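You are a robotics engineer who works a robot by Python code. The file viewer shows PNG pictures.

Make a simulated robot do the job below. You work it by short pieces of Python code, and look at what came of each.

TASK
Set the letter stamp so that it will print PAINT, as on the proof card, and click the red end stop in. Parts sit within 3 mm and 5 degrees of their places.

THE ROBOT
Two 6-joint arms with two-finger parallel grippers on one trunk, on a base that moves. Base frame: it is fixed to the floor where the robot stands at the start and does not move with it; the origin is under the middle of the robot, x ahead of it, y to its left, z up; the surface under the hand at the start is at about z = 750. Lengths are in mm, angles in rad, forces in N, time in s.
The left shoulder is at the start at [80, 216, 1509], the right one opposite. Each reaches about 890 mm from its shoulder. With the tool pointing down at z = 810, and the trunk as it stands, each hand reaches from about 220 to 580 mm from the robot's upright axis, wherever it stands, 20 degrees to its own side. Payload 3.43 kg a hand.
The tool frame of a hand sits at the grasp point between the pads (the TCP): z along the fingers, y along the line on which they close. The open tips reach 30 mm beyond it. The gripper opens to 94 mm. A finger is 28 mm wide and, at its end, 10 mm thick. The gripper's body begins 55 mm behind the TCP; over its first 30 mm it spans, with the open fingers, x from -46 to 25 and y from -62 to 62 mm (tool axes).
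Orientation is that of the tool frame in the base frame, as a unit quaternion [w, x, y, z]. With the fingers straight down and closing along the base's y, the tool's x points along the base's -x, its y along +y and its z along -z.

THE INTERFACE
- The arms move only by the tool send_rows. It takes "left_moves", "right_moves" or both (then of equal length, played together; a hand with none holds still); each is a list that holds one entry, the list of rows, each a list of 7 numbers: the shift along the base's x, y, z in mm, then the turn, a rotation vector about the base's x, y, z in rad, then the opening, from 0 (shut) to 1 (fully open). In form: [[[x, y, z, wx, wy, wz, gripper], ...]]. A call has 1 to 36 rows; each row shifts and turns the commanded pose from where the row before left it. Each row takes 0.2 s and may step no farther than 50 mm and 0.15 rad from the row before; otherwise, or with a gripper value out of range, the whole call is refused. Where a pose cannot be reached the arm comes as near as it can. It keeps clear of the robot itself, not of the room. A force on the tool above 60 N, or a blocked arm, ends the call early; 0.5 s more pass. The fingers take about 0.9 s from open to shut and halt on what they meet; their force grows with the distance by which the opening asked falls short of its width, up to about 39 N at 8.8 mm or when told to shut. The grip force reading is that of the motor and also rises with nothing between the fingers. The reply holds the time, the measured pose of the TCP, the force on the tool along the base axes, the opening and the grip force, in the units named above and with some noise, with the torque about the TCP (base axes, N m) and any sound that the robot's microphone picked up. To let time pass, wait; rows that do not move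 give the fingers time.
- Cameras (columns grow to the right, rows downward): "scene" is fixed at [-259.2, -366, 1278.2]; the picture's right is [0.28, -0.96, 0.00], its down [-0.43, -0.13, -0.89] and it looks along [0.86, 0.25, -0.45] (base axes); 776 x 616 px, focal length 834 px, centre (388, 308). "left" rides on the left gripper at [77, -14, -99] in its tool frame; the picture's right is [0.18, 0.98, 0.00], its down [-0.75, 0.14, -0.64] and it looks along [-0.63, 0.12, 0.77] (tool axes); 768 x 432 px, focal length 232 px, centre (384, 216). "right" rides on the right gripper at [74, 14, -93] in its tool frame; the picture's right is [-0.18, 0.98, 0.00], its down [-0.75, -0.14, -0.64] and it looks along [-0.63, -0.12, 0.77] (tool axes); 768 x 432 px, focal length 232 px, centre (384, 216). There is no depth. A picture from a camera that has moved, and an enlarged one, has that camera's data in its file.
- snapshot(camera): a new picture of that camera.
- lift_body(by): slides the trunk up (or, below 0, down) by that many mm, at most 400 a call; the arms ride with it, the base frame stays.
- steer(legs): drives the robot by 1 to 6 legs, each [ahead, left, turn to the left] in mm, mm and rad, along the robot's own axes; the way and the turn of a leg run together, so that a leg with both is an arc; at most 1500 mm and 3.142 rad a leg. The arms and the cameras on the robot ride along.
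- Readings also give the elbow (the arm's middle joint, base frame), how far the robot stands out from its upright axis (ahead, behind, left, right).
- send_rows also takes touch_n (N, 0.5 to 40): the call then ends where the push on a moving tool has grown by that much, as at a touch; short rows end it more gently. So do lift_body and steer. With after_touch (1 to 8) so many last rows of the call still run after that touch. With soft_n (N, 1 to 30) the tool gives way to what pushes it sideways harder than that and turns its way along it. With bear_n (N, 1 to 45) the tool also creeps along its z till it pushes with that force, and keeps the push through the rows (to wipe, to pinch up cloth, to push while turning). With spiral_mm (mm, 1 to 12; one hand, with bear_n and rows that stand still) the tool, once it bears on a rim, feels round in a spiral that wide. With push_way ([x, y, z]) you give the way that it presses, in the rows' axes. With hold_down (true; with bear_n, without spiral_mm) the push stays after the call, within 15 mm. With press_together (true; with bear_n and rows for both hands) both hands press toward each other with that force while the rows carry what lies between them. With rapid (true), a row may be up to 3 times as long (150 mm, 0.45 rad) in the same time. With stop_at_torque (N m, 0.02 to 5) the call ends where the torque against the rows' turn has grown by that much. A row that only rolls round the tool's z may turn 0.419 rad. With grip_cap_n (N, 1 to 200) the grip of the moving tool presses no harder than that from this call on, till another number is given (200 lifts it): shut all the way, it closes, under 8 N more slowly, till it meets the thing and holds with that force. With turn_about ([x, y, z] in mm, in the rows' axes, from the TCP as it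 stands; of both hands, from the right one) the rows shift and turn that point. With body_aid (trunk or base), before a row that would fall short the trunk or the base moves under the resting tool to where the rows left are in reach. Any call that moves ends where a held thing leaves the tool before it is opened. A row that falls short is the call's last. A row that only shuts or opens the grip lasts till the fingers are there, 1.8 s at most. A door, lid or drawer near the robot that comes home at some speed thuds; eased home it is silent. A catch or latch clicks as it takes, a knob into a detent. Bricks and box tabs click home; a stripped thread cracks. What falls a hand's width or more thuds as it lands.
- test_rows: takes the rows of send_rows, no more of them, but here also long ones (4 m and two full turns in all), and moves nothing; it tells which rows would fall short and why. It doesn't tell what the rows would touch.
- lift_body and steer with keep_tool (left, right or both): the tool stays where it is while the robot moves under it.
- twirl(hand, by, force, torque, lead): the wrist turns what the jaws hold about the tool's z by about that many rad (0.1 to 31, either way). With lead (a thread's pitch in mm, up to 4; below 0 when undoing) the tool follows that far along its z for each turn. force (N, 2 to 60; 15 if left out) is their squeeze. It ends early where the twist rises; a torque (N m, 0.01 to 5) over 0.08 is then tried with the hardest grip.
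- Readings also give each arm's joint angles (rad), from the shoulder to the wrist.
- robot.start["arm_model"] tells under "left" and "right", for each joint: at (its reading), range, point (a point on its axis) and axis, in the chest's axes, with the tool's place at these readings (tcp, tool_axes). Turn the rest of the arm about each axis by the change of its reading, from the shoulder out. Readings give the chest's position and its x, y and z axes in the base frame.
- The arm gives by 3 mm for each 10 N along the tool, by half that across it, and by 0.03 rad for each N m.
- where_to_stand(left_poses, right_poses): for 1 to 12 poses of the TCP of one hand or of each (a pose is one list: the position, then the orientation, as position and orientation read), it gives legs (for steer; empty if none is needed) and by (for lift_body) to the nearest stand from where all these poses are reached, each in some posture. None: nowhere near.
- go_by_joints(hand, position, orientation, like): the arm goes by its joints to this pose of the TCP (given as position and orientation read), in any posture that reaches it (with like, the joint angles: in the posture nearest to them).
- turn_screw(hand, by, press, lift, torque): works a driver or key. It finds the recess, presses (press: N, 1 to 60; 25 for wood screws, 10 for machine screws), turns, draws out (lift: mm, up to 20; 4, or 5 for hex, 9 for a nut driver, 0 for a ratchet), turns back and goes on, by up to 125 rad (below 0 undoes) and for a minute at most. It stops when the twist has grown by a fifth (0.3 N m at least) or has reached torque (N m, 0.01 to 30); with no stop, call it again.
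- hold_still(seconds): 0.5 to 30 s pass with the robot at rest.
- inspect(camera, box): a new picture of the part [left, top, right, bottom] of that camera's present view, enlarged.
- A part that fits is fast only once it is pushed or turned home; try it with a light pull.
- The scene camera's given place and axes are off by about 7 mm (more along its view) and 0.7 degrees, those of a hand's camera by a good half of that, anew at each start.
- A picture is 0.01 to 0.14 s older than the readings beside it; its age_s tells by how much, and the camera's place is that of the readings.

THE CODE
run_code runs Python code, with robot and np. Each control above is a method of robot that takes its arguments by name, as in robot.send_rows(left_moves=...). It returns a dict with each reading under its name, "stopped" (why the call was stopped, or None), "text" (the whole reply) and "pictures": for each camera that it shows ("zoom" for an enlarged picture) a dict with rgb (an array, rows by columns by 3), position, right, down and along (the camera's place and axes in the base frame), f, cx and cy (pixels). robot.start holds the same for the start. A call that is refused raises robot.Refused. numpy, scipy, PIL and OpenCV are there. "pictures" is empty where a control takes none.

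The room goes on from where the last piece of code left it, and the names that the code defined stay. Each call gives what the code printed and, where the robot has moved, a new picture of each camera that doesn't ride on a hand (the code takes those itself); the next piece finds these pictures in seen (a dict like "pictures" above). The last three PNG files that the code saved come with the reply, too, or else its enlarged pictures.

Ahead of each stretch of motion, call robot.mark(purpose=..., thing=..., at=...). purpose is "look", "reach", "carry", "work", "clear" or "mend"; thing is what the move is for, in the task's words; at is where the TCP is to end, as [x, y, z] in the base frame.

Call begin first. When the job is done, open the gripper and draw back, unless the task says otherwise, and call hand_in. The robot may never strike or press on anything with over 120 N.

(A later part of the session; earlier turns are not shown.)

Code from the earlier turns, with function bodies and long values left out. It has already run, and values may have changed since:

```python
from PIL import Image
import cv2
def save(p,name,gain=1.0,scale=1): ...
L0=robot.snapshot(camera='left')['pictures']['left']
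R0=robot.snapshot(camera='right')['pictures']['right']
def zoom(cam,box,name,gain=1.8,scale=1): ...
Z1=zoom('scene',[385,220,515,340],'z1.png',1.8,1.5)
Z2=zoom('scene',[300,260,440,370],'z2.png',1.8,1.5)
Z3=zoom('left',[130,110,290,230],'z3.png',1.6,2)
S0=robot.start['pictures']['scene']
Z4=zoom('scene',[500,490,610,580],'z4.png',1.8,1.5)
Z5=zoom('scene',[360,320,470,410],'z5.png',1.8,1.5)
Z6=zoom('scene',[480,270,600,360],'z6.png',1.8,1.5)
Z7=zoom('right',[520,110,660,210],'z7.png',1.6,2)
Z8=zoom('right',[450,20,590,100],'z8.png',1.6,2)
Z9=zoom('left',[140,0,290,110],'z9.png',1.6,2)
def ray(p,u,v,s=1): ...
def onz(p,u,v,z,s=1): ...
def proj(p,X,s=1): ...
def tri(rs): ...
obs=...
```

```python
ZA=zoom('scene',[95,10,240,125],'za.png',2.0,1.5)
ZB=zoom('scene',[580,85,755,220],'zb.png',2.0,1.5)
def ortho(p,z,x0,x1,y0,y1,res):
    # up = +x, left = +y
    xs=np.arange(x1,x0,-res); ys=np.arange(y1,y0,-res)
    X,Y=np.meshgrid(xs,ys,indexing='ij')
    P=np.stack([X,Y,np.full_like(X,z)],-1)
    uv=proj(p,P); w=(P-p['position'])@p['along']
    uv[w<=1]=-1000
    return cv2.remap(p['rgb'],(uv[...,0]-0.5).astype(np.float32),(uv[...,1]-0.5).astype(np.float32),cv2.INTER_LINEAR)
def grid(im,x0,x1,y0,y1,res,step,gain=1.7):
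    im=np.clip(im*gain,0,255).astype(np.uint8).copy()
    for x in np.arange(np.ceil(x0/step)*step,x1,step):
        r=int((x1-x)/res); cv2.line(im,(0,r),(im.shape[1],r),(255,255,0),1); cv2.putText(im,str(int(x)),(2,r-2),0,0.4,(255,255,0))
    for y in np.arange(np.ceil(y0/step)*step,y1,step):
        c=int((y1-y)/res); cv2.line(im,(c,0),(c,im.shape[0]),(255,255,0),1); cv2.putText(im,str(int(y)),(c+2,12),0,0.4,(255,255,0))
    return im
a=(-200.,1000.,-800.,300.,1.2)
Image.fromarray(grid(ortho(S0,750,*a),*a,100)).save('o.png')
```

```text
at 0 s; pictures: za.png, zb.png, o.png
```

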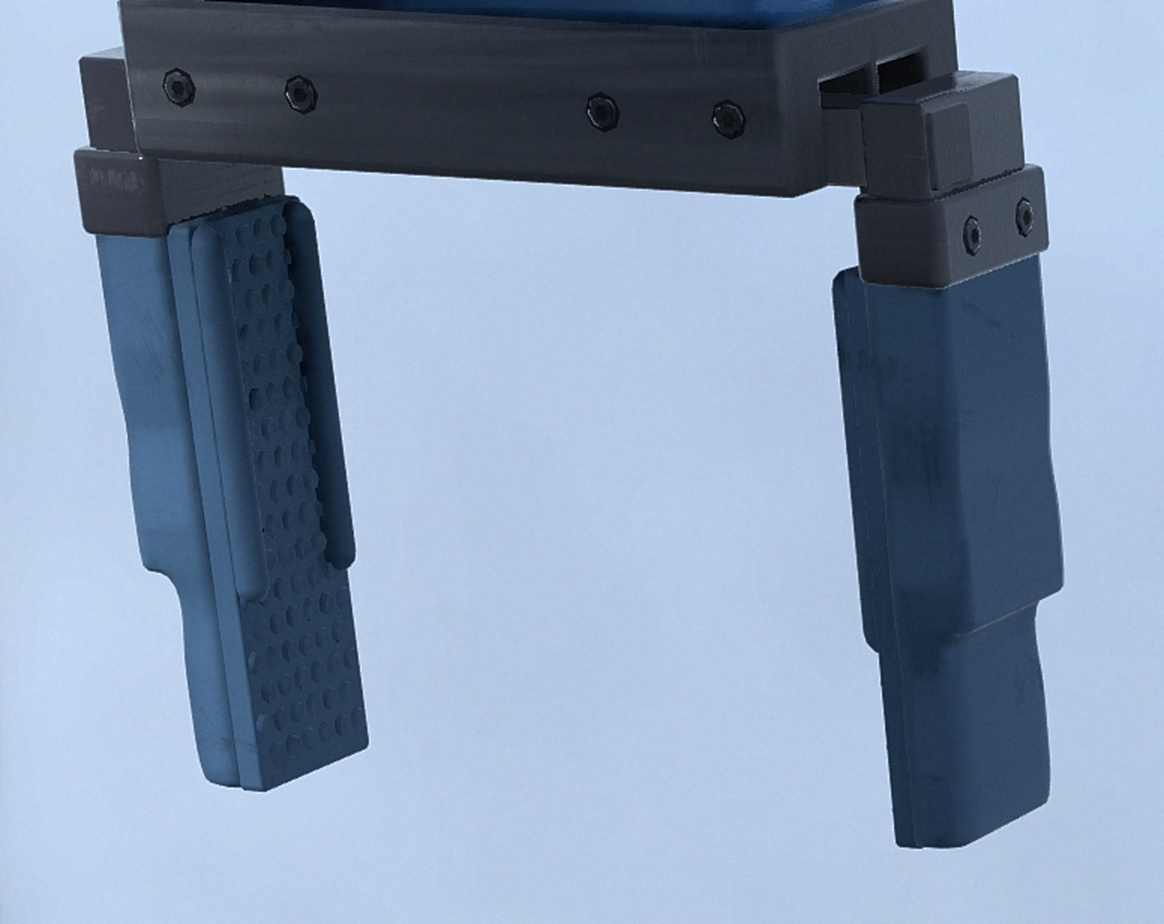

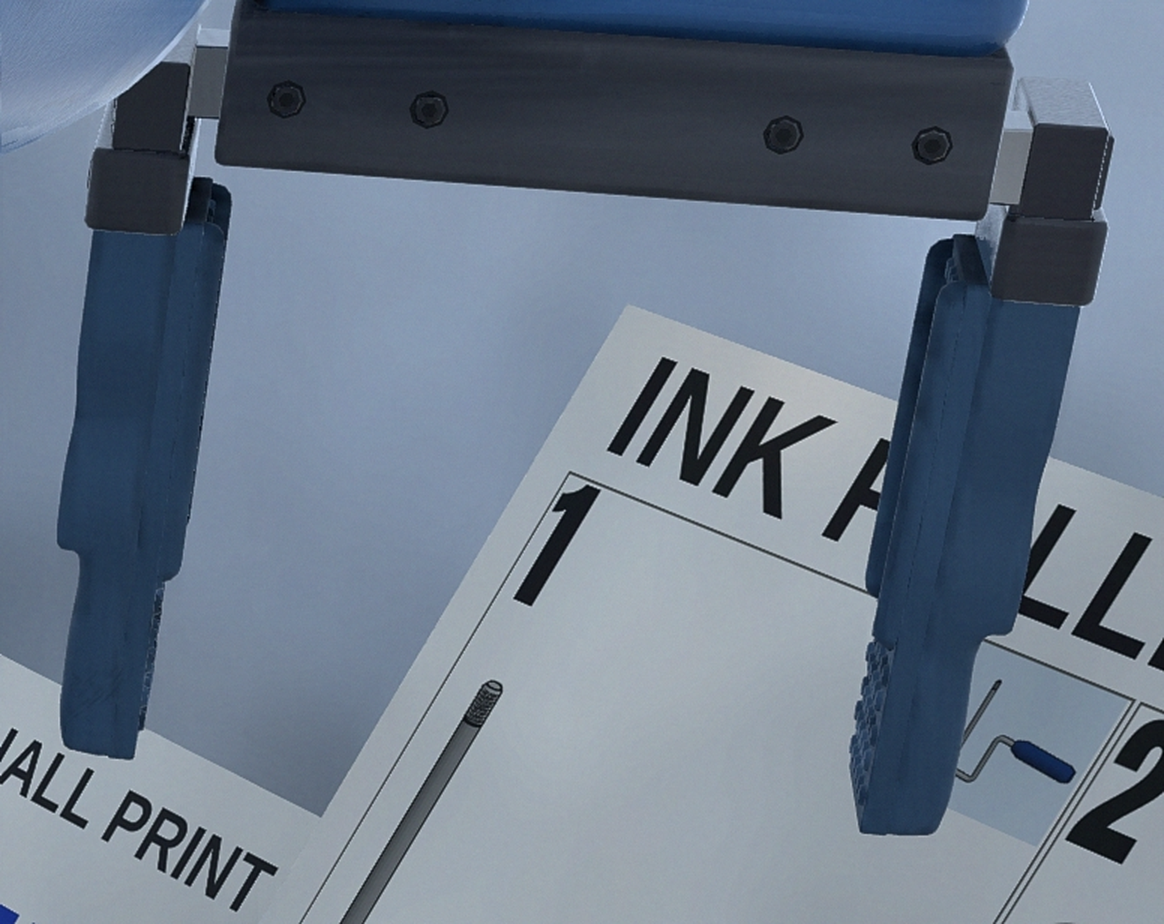

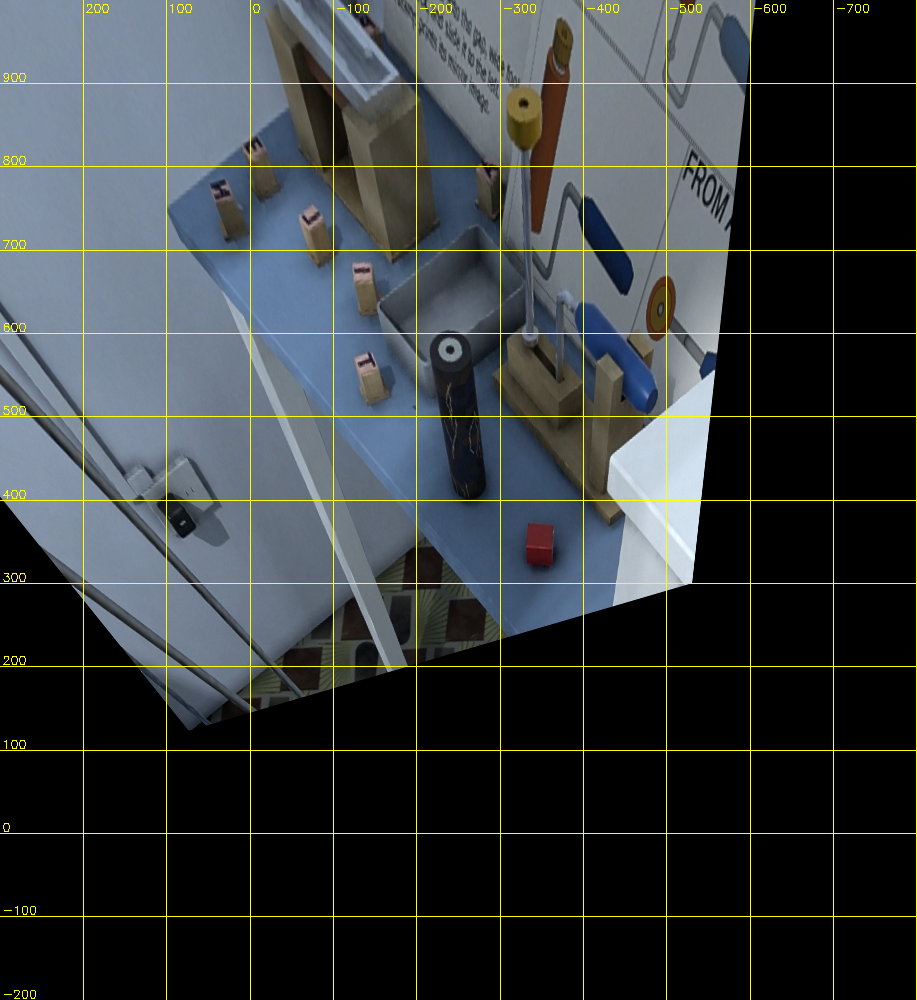

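```python
ZC=zoom('left',[230,130,390,290],'zc.png',2.5,2)
ZD=zoom('left',[420,160,560,310],'zd.png',2.0,2)
ZE=zoom('right',[200,130,560,330],'ze.png',2.2,2)
```

```text
at 0 s; pictures: zc.png, zd.png, ze.png
```

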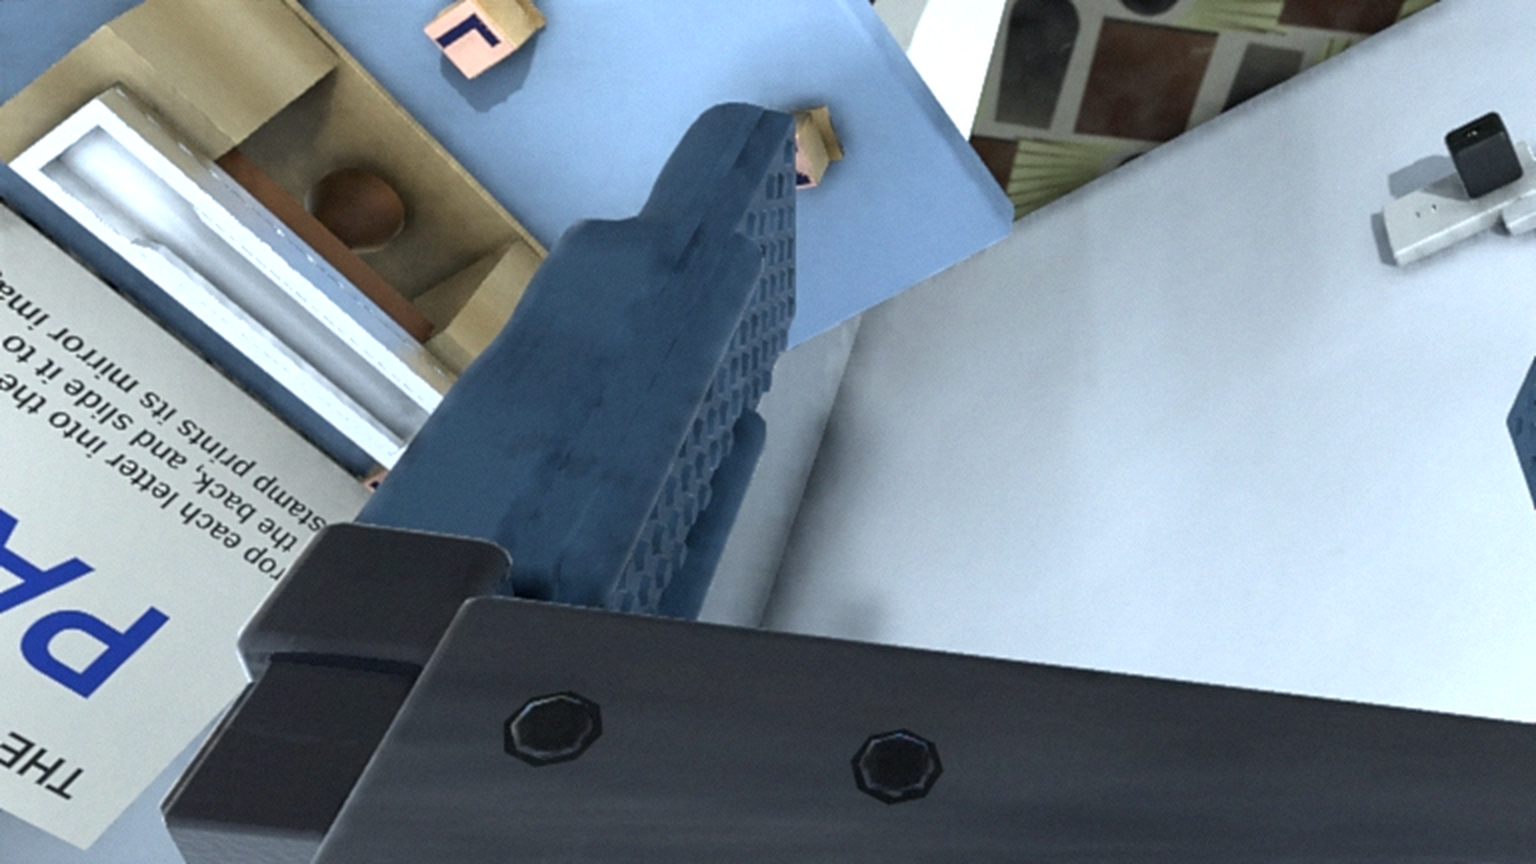

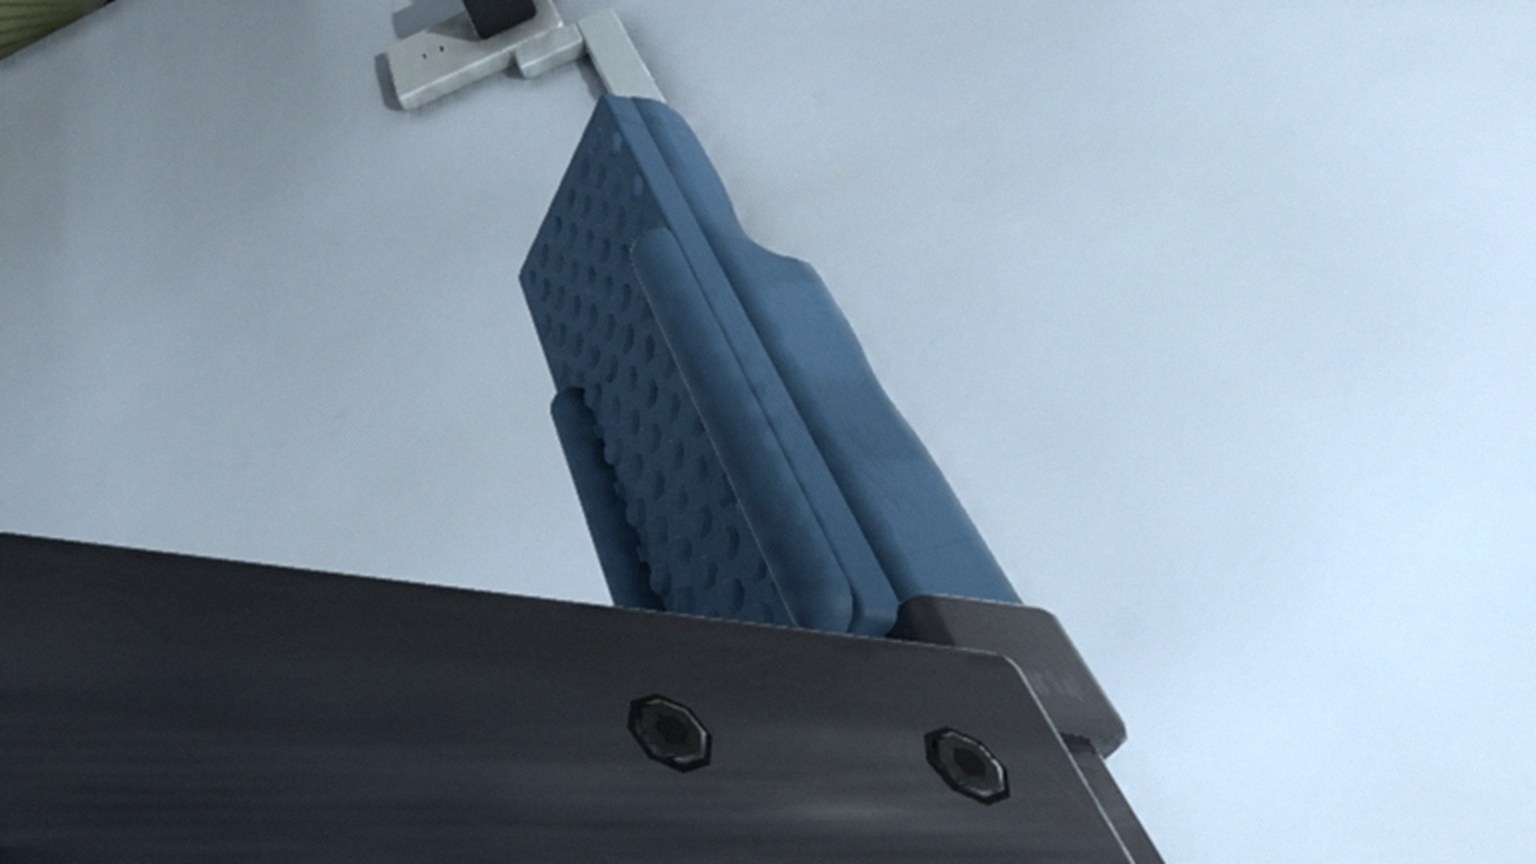

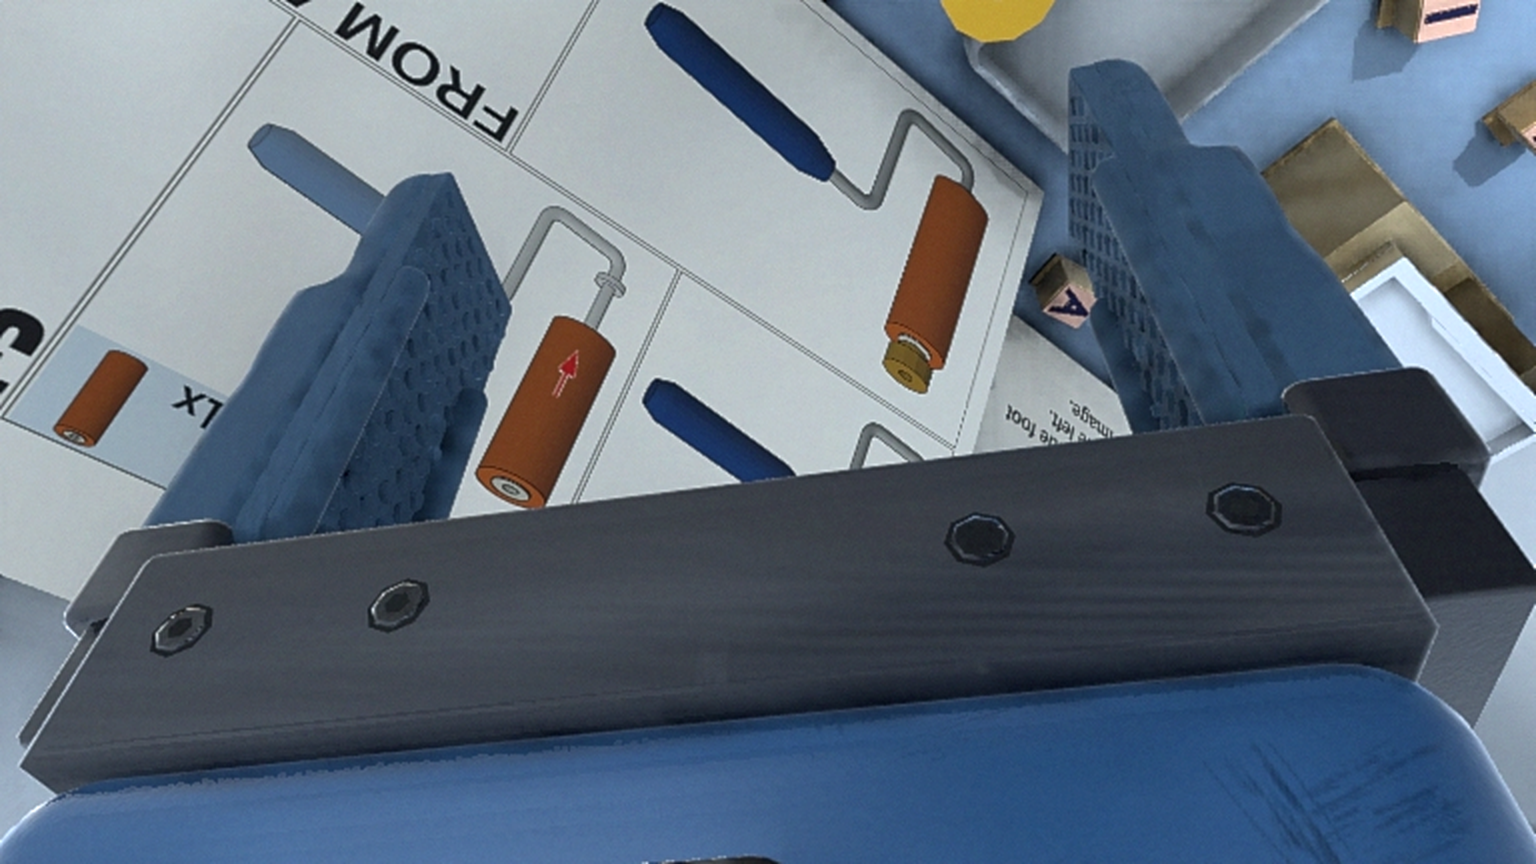

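```python
from scipy.spatial.transform import Rotation as Rot
from scipy.optimize import least_squares
for p in (L0,Z3,Z9,ZC,ZD): print(p['position'],np.round(p['along'],4).tolist())
s=robot.snapshot(camera='left'); print(s.keys(), s['text'])
def q2R(q): return Rot.from_quat([q[1],q[2],q[3],q[0]]).as_matrix()
def R2q(R): 
    q=Rot.from_matrix(R).as_quat(); return [q[3],q[0],q[1],q[2]]
def corr(p,c):
    M=np.stack([p['right'],p['down'],p['along']],1)
    U,_,Vt=np.linalg.svd(M); M=U@Vt
    M2=M@Rot.from_rotvec(c[3:6]).as_matrix()
    q=dict(p); q['position']=p['position']+M@c[:3]; q['right'],q['down'],q['along']=M2.T
    return q
for p in (S0,Z1,Z2,Z4,Z5,Z6,ZA,ZB): p['cam']='scene'
for p in (L0,Z3,Z9,ZC,ZD): p['cam']='left'
for p in (R0,Z7,Z8,ZE): p['cam']='right'
st=robot.start
HP={h:(np.array(st[h+'_position']),q2R(st[h+'_orientation'])) for h in('left','right')}
# tool features: ('tip',sx,sy) / ('scr',k)
tobs=[('left',('tip',1,1),ZA,264,793,1.5),('left',('tip',-1,1),ZA,369,746,1.5),('left',('tip',1,-1),ZA,896,848,1.5),
('left',('scr',1,0),ZA,178,88,1.5),('left',('scr',1,1),ZA,301,94,1.5),('left',('scr',-1,1),ZA,601,111,1.5),('left',('scr',-1,0),ZA,728,119,1.5),
('right',('tip',1,1),ZB,134,760,1.5),('right',('tip',1,-1),ZB,859,834,1.5),('right',('tip',-1,-1),ZB,850,767,1.5),
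('right',('scr',1,0),ZB,286,100,1.5),('right',('scr',1,1),ZB,429,110,1.5),('right',('scr',-1,1),ZB,783,135,1.5),('right',('scr',-1,0),ZB,932,146,1.5),
('left',('tip',1,-1),ZC,794,113,2),('left',('tip',-1,-1),ZC,795,315,2),('left',('scr',-1,0),ZC,552,728,2),('left',('scr',-1,1),ZC,897,766,2),
('left',('tip',1,1),ZD,604,94,2),('left',('tip',-1,1),ZD,519,277,2),('left',('scr',1,1),ZD,670,733,2),('left',('scr',1,0),ZD,967,765,2),
('right',('tip',1,-1),ZE,451,173,2),('right',('tip',-1,-1),ZE,511,308,2),('right',('tip',1,1),ZE,1070,69,2),('right',('tip',-1,1),ZE,1070,232,2),
('right',('scr',-1,0),ZE,182,629,2),('right',('scr',-1,1),ZE,398,605,2),('right',('scr',1,1),ZE,980,539,2),('right',('scr',1,0),ZE,1244,509,2)]
obs['st_back_near']=obs['st_back_near'][:2]
obs['T_foot_d']=[(Z5,286,727,1.5)]; del obs['T_foot_d']
obs['A_a']=[(Z6,637,467,1.5),(Z3,277,214,2)]
obs['A_b']=[(Z6,740,432,1.5),(Z3,249,260,2)]
obs['A_c']=[(Z6,634,374,1.5),(Z3,340,320,2)]
obs['A_d']=[(Z6,531,408,1.5),(Z3,367,274,2)]
obs['gap_fn']=[(Z1,634,403,1.5),(Z3,596,311,2),(Z7,224,720,2)]
obs['gap_bn']=[(Z1,797,375,1.5),(Z3,513,371,2)]
names=list(obs)
def tf(f,g):
    if f[0]=='tip': return np.array([f[1]*g[0],f[2]*g[1],g[2]])
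    return np.array([g[3],f[1]*g[4+f[2]],g[6]])
def res(x):
    C={'scene':x[0:6],'left':x[6:12],'right':x[12:18]}; g=x[18:25]; P=x[25:].reshape(-1,3); r=[]
    r+=list(C['scene'][:3]/[5,5,9])+list(C['scene'][3:]/0.012)
    for h in('left','right'): r+=list(C[h][:3]/3.5)+list(C[h][3:]/0.007)
    r+=[(g[2]-30)/0.5,(g[1]-47)/1.5]
    for h,f,p,u,v,s in tobs:
        X=HP[h][0]+HP[h][1]@tf(f,g); q=corr(p,C[p['cam']])
        d=np.linalg.norm(X-q['position']); sig=np.hypot(2,0.3*p['f']*s/d)
        r+=list((proj(q,X,s)-[u,v])/sig)
    for n,X in zip(names,P):
        for p,u,v,s in obs[n]: r+=list((proj(corr(p,C[p['cam']]),X,s)-[u,v])/2)
    return np.array(r)
x0=np.r_[np.zeros(18),[14,47,30,22,40,22,-55],np.concatenate([tri([ray(*o) for o in obs[n]])[0] for n in names])]
sol=least_squares(res,x0,loss='soft_l1',x_scale='jac'); x=sol.x
CAL={'scene':x[0:6],'left':x[6:12],'right':x[12:18]}
for k,c in CAL.items(): print(k,c[:3],np.degrees(c[3:]))
print(x[18:25], np.sqrt(np.mean(sol.fun**2)),np.abs(sol.fun).max())
PT=dict(zip(names,x[25:].reshape(-1,3)))
for k,v in PT.items(): print(k,v)
```

```text
[ 478.1   99.1 1178.6] [0.6316, 0.117, -0.7664]
[ 478.1   99.1 1178.6] [0.6316, 0.117, -0.7664]
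[ 478.1   99.1 1178.6] [0.6316, 0.117, -0.7664]
[ 478.1   99.1 1178.6] [0.6316, 0.117, -0.7664]
[ 478.1   99.1 1178.6] [0.6316, 0.117, -0.7664]
dict_keys(['stopped', 'text', 'taken', 'pictures']) taken
scene [-0.61  1.33  1.16] [-0.53  0.4  -0.3 ]
left [-1.76 -0.59 -6.13] [0.07 0.17 0.13]
right [  3.65   5.62 -17.39] [-0.02  0.06 -0.38]
[ 13.7   47.78  30.12  24.45  39.15  21.47 -64.02] 0.5684698000554276 4.9687178056008845
st_front_near [ 683.28 -184.1   830.09]
st_back_near [ 711.15 -217.87  829.84]
base_front_near [ 662.74 -182.22  752.53]
I_a [ 602.51 -147.16  773.65]
I_b [ 603.58 -167.94  774.19]
I_c [ 622.16 -166.76  774.34]
I_d [ 621.13 -145.98  774.23]
T_b [ 505.95 -173.54  774.46]
T_c [ 523.44 -166.13  774.24]
T_d [ 515.12 -147.24  774.43]
T_a [ 498.15 -154.4   774.07]
L_a [657.56 -98.34 774.34]
L_b [ 670.95 -114.2   774.3 ]
L_c [ 685.54 -102.47  774.28]
L_d [671.82 -86.72 774.65]
N_a [686.85   6.44 774.24]
N_b [693.19 -13.54 774.7 ]
T_foot_b [ 507.71 -179.18  753.93]
T_foot_c [ 526.05 -171.28  753.95]
A_a [ 713.89 -300.44  774.53]
A_b [ 727.95 -312.59  774.67]
A_c [ 741.32 -296.97  774.6 ]
A_d [ 726.54 -284.78  774.79]
gap_fn [ 691.7  -185.8   830.38]
gap_bn [ 710.73 -209.39  830.47]
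at 0 s; pictures: none, as the robot has not moved
```

```python
def zoom(cam,box,name=None,gain=1.8,scale=1):
    z=robot.inspect(camera=cam,box=[int(round(b)) for b in box])['pictures']['zoom']; z['cam']=cam
    if name: save(z,name,gain,scale)
    return z
def C(p): return corr(p,CAL[p['cam']])
ZG=zoom('scene',[400,225,490,285],None)
print(ZG['f'])
save(ZG,'zg.png',1.7,2)
q=C(Z1)
pts={'fn':(615,424),'bn':(848,383),'ff':(259,124),'bf':(474,90),'gfn':(634,403),'gbn':(797,375),'lipb_root':(713,308),'lipb_tip':(673,302),'lipb_far':(430,109),'lipf_far':(322,125),'lipf_far_root':(306,128),'lipf_root':(556,335),'lipf_tip':(553,320)}
W={k:onz(q,*v,830.2,1.5) for k,v in pts.items()}
e=(W['ff']-W['fn'])+(W['bf']-W['bn']); e/=np.linalg.norm(e); b=np.array([e[1],-e[0],0])
print(np.degrees(np.arctan2(e[1],e[0])))
for k,v in W.items(): print(k,v,round((v-W['fn'])@e,2),round((v-W['fn'])@b,2))
```

```text
7192.6
39.66127668553732
fn [ 682.9 -184.2  830.2] 0.0 0.0
bn [ 710.08 -217.95  830.2 ] -0.62 43.33
ff [790.   -95.33 830.2 ] 139.17 -0.06
bf [ 817.52 -128.96  830.2 ] 138.89 43.39
gfn [ 691.85 -185.49  830.2 ] 6.07 6.7
gbn [ 710.74 -209.23  830.2 ] 5.45 37.03
lipb_root [ 733.59 -190.42  830.2 ] 35.05 37.14
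lipb_tip [ 734.06 -183.38  830.2 ] 39.9 32.02
lipb_far [ 806.17 -123.36  830.2 ] 133.72 31.84
lipf_far [ 792.93 -106.39  830.2 ] 134.36 10.32
lipf_far_root [ 790.69 -103.97  830.2 ] 134.19 7.03
lipf_root [ 714.76 -167.22  830.2 ] 35.36 7.26
lipf_tip [ 720.67 -165.39  830.2 ] 41.08 9.62
at 0 s; pictures: zg.png
```

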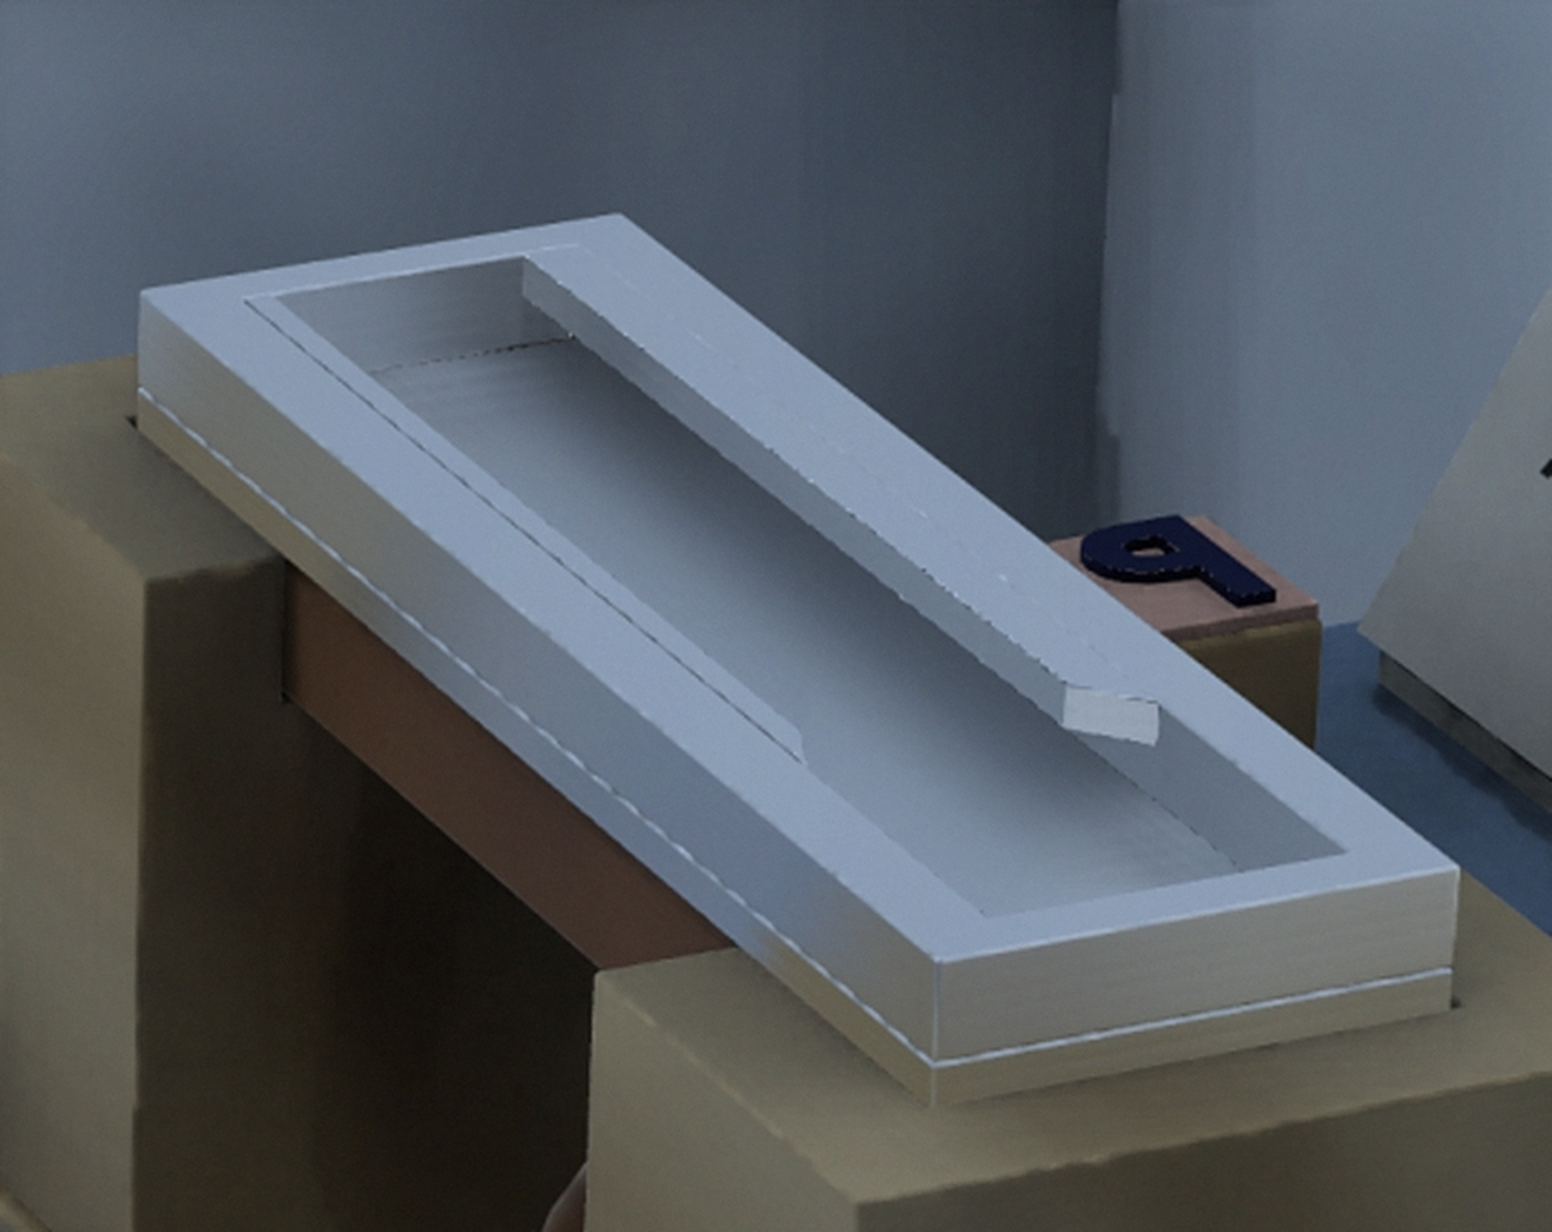

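```python
def height(q,top,bot,ztop=None,zbot=None,s=1):
    # vertical edge
    if zbot is not None: X=onz(q,*bot,zbot,s); o,d=ray(q,*top,s)
    else: X=onz(q,*top,ztop,s); o,d=ray(q,*bot,s)
    t=((X-o)[:2]@d[:2])/(d[:2]@d[:2]); return X,o+t*d
q=C(ZG)
print('wall',height(q,(937,961),(935,1064),ztop=830.2,s=2), height(q,(937,961),(933,1105),ztop=830.2,s=2))
print('lip',height(q,(1159,702),(1157,744),ztop=830.2,s=2),'floor',height(q,(578,244),(574,338),ztop=830.2,s=2))
q=C(Z5)
u=PT['T_b']-PT['T_a']+PT['T_c']-PT['T_d']; u[2]=0;u/=np.linalg.norm(u); w=np.array([-u[1],u[0],0]); c=sum(PT['T_'+k] for k in 'abcd')/4
for k,(px,z) in {'foot nr':((574,809),754),'foot nl':((307,824),754),'foot fl':((286,727),754),'foot fr':((548,711),754),'body nl':((332,821),754),'body nr':((526,810),754),'top nl':((334,675),773),'top nr':((529,664),773)}.items():
    X=onz(q,*px,z,1.5); print(k,round((X-c)@u,2),round((X-c)@w,2))
print(height(q,(574,809),(574,831),ztop=754,s=1.5))
q=C(Z4)
print('red',height(q,(391,441),(373,593),zbot=750,s=1.5),height(q,(738,527),(719,681),zbot=750,s=1.5))
for z in (768,769,770):
  Ps=[onz(q,*p,z,1.5) for p in [(403,428),(731,508),(781,315),(463,238)]]
  print(Ps,[round(np.linalg.norm(Ps[i]-Ps[(i+1)%4]),1) for i in range(4)])
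q=C(ZG)
print('P',[onz(q,*p,774.4,2) for p in [(1318,604),(1203,515),(1165,626),(1055,541)]])
q=C(S0)
O=W['fn']
def eb(X): return np.array([(X-O)@e,(X-O)@b,X[2]])
print('card bottom-left',eb(onz(C(ZG),1379,684,750,2)), 'card bottom',eb(onz(C(Z6),600,375,750,1.5)))
print('P',eb(onz(C(ZG),1318,604,774.4,2)),'A',[eb(PT['A_'+k]) for k in 'abcd'])
print('card top-left',*[ (eb(t[0]),t) for t in [tri([ray(q,534,158),ray(C(L0),366,574,2)])]])
print('big card top-left',*[ (eb(t[0]),t) for t in [tri([ray(C(Z6),648,741,1.5),ray(C(ZE),1044,192,2)]), tri([ray(C(Z6),980,229,1.5),ray(C(R0),869,248,2)])]])
print('table corner',eb(onz(q,275,291,750)),onz(q,275,291,750),eb(onz(q,500,612,750)),onz(q,500,612,750))
print('robot',eb(np.zeros(3)))
print('wall floor',[ (onz(q,*p,0),eb(onz(q,*p,0))) for p in [(410,500),(30,605)]],[ (onz(C(L0),*p,0,2),eb(onz(C(L0),*p,0,2))) for p in [(712,340),(1090,148),(1360,3),(1095,135),(1120,105),(1500,265)]])
a=(-700.,1300.,-700.,1500.,2.2)
im1=grid(ortho(C(L0),0,*a),*a,200);im2=grid(ortho(C(S0),0,*a),*a,200)
Image.fromarray(np.hstack([im1,im2])).save('o.png')
```

```text
wall (array([ 683.12, -184.22,  830.2 ]), array([ 683.16, -184.43,  821.86])) (array([ 683.12, -184.22,  830.2 ]), array([ 683.16, -184.43,  818.51]))
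lip (array([ 733.74, -190.65,  830.2 ]), array([ 733.74, -190.68,  826.7 ])) floor (array([ 810.19, -127.11,  830.2 ]), array([ 810.18, -127.06,  821.9 ]))
foot nr 16.04 -9.97
foot nl -13.46 -9.74
foot fl -13.47 9.76
foot fr 16.05 9.86
body nl -10.67 -9.45
body nr 10.77 -9.6
top nl -10.65 -9.6
top nr 10.71 -9.68
(array([ 507.74, -178.99,  754.  ]), array([ 507.76, -179.05,  751.12]))
red (array([ 314.63, -339.08,  750.  ]), array([ 314.63, -339.09,  767.14])) (array([ 312.51, -368.71,  750.  ]), array([ 312.51, -368.47,  767.19]))
[array([ 315.56, -339.92,  768.  ]), array([ 313.74, -367.69,  768.  ]), array([ 339.1 , -369.69,  768.  ]), array([ 341.14, -342.01,  768.  ])] [np.float64(27.8), np.float64(25.4), np.float64(27.8), np.float64(25.7)]
[array([ 314.43, -339.97,  769.  ]), array([ 312.61, -367.69,  769.  ]), array([ 337.93, -369.68,  769.  ]), array([ 339.96, -342.05,  769.  ])] [np.float64(27.8), np.float64(25.4), np.float64(27.7), np.float64(25.6)]
[array([ 313.3 , -340.02,  770.  ]), array([ 311.49, -367.68,  770.  ]), array([ 336.75, -369.67,  770.  ]), array([ 338.78, -342.1 ,  770.  ])] [np.float64(27.7), np.float64(25.3), np.float64(27.6), np.float64(25.6)]
P [array([ 882.52, -177.96,  774.4 ]), array([ 898.83, -164.59,  774.4 ]), array([ 873.92, -166.14,  774.4 ]), array([ 889.31, -153.26,  774.4 ])]
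card bottom-left [188.27 147.36 750.  ] card bottom [ 14.45 148.1  750.  ]
P [157.66 122.6  774.4 ] A [array([-50.33, 109.26, 774.53]), array([-47.26, 127.59, 774.67]), array([-27. , 124.1, 774.6]), array([-30.6 , 105.28, 774.79])]
card top-left (array([188.07, 229.84, 902.01]), (array([ 974.38, -241.1 ,  902.01]), [0.0, 0.0]))
big card top-left (array([-84.72,  90.54, 755.05]), (array([ 675.47, -307.97,  755.05]), [0.2, 0.2])) (array([-227.88,   20.98,  907.15]), (array([ 520.87, -345.8 ,  907.15]), [0.1, 0.1]))
table corner [ 201.91 -178.59  750.  ] [724.36  82.15 750.  ] [-433.44 -181.04  750.  ] [ 233.68 -321.47  750.  ]
robot [-408.16 -577.66    0.  ]
wall floor [(array([1204.54,   -6.03,    0.  ]), array([515.29, 195.77,   0.  ])), (array([690.07, 630.39,   0.  ]), array([ 525.43, -622.52,    0.  ]))] [(array([1138.9 ,   61.52,    0.  ]), array([507.87, 101.87,   0.  ])), (array([515.82, 828.  ,   0.  ]), array([ 517.4 , -885.87,    0.  ])), (array([ 210.95, 1181.  ,    0.  ]), array([  508.02, -1352.2 ,     0.  ])), (array([491.93, 823.55,   0.  ]), array([ 496.18, -897.69,    0.  ])), (array([434.32, 841.53,   0.  ]), array([ 463.3, -948.3,    0. ])), (array([ 555.45, 2023.02,    0.  ]), array([ 1310.63, -1780.54,     0.  ]))]
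at 0 s; pictures: o.png
```

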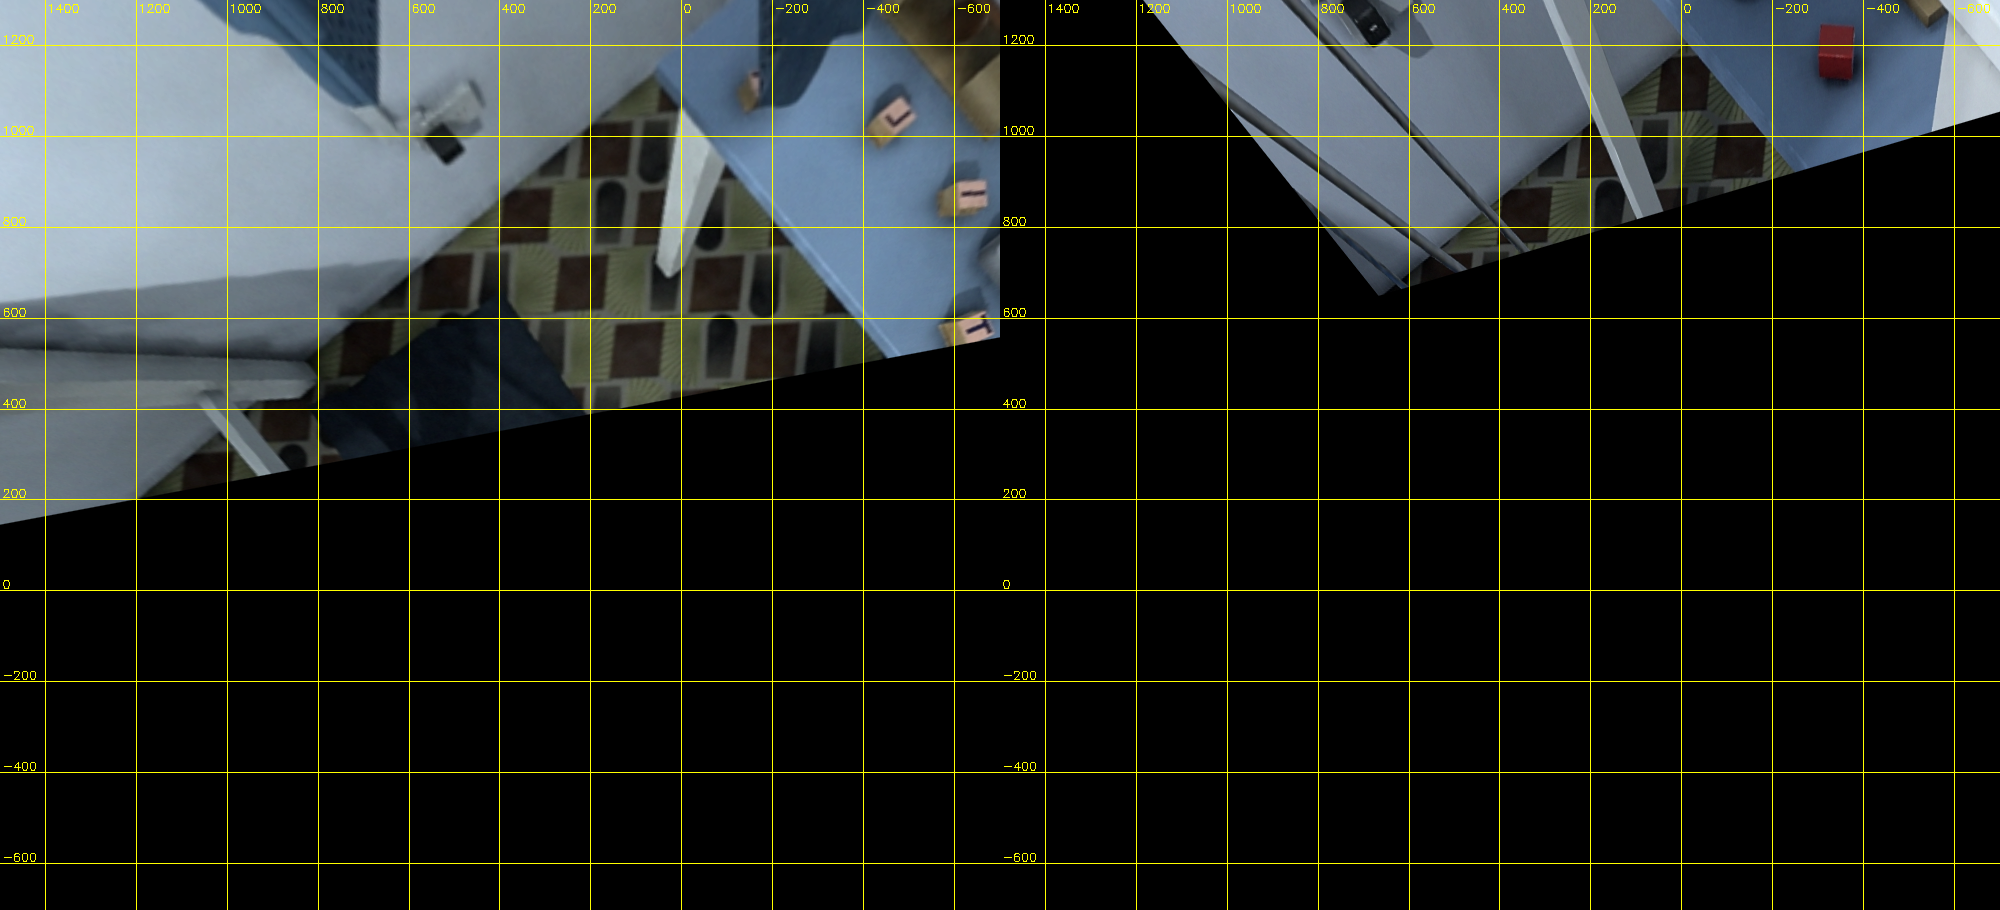

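```python
ZH=zoom('left',[380,0,640,130],'zh.png',2.5,2)
ZI=zoom('right',[0,0,330,180],'zi.png',1.8,2)
s=robot.snapshot(camera='scene')['pictures']['scene']; save(s,'s.png',2.2,2)
```

```text
at 0 s; pictures: zh.png, zi.png, s.png
```

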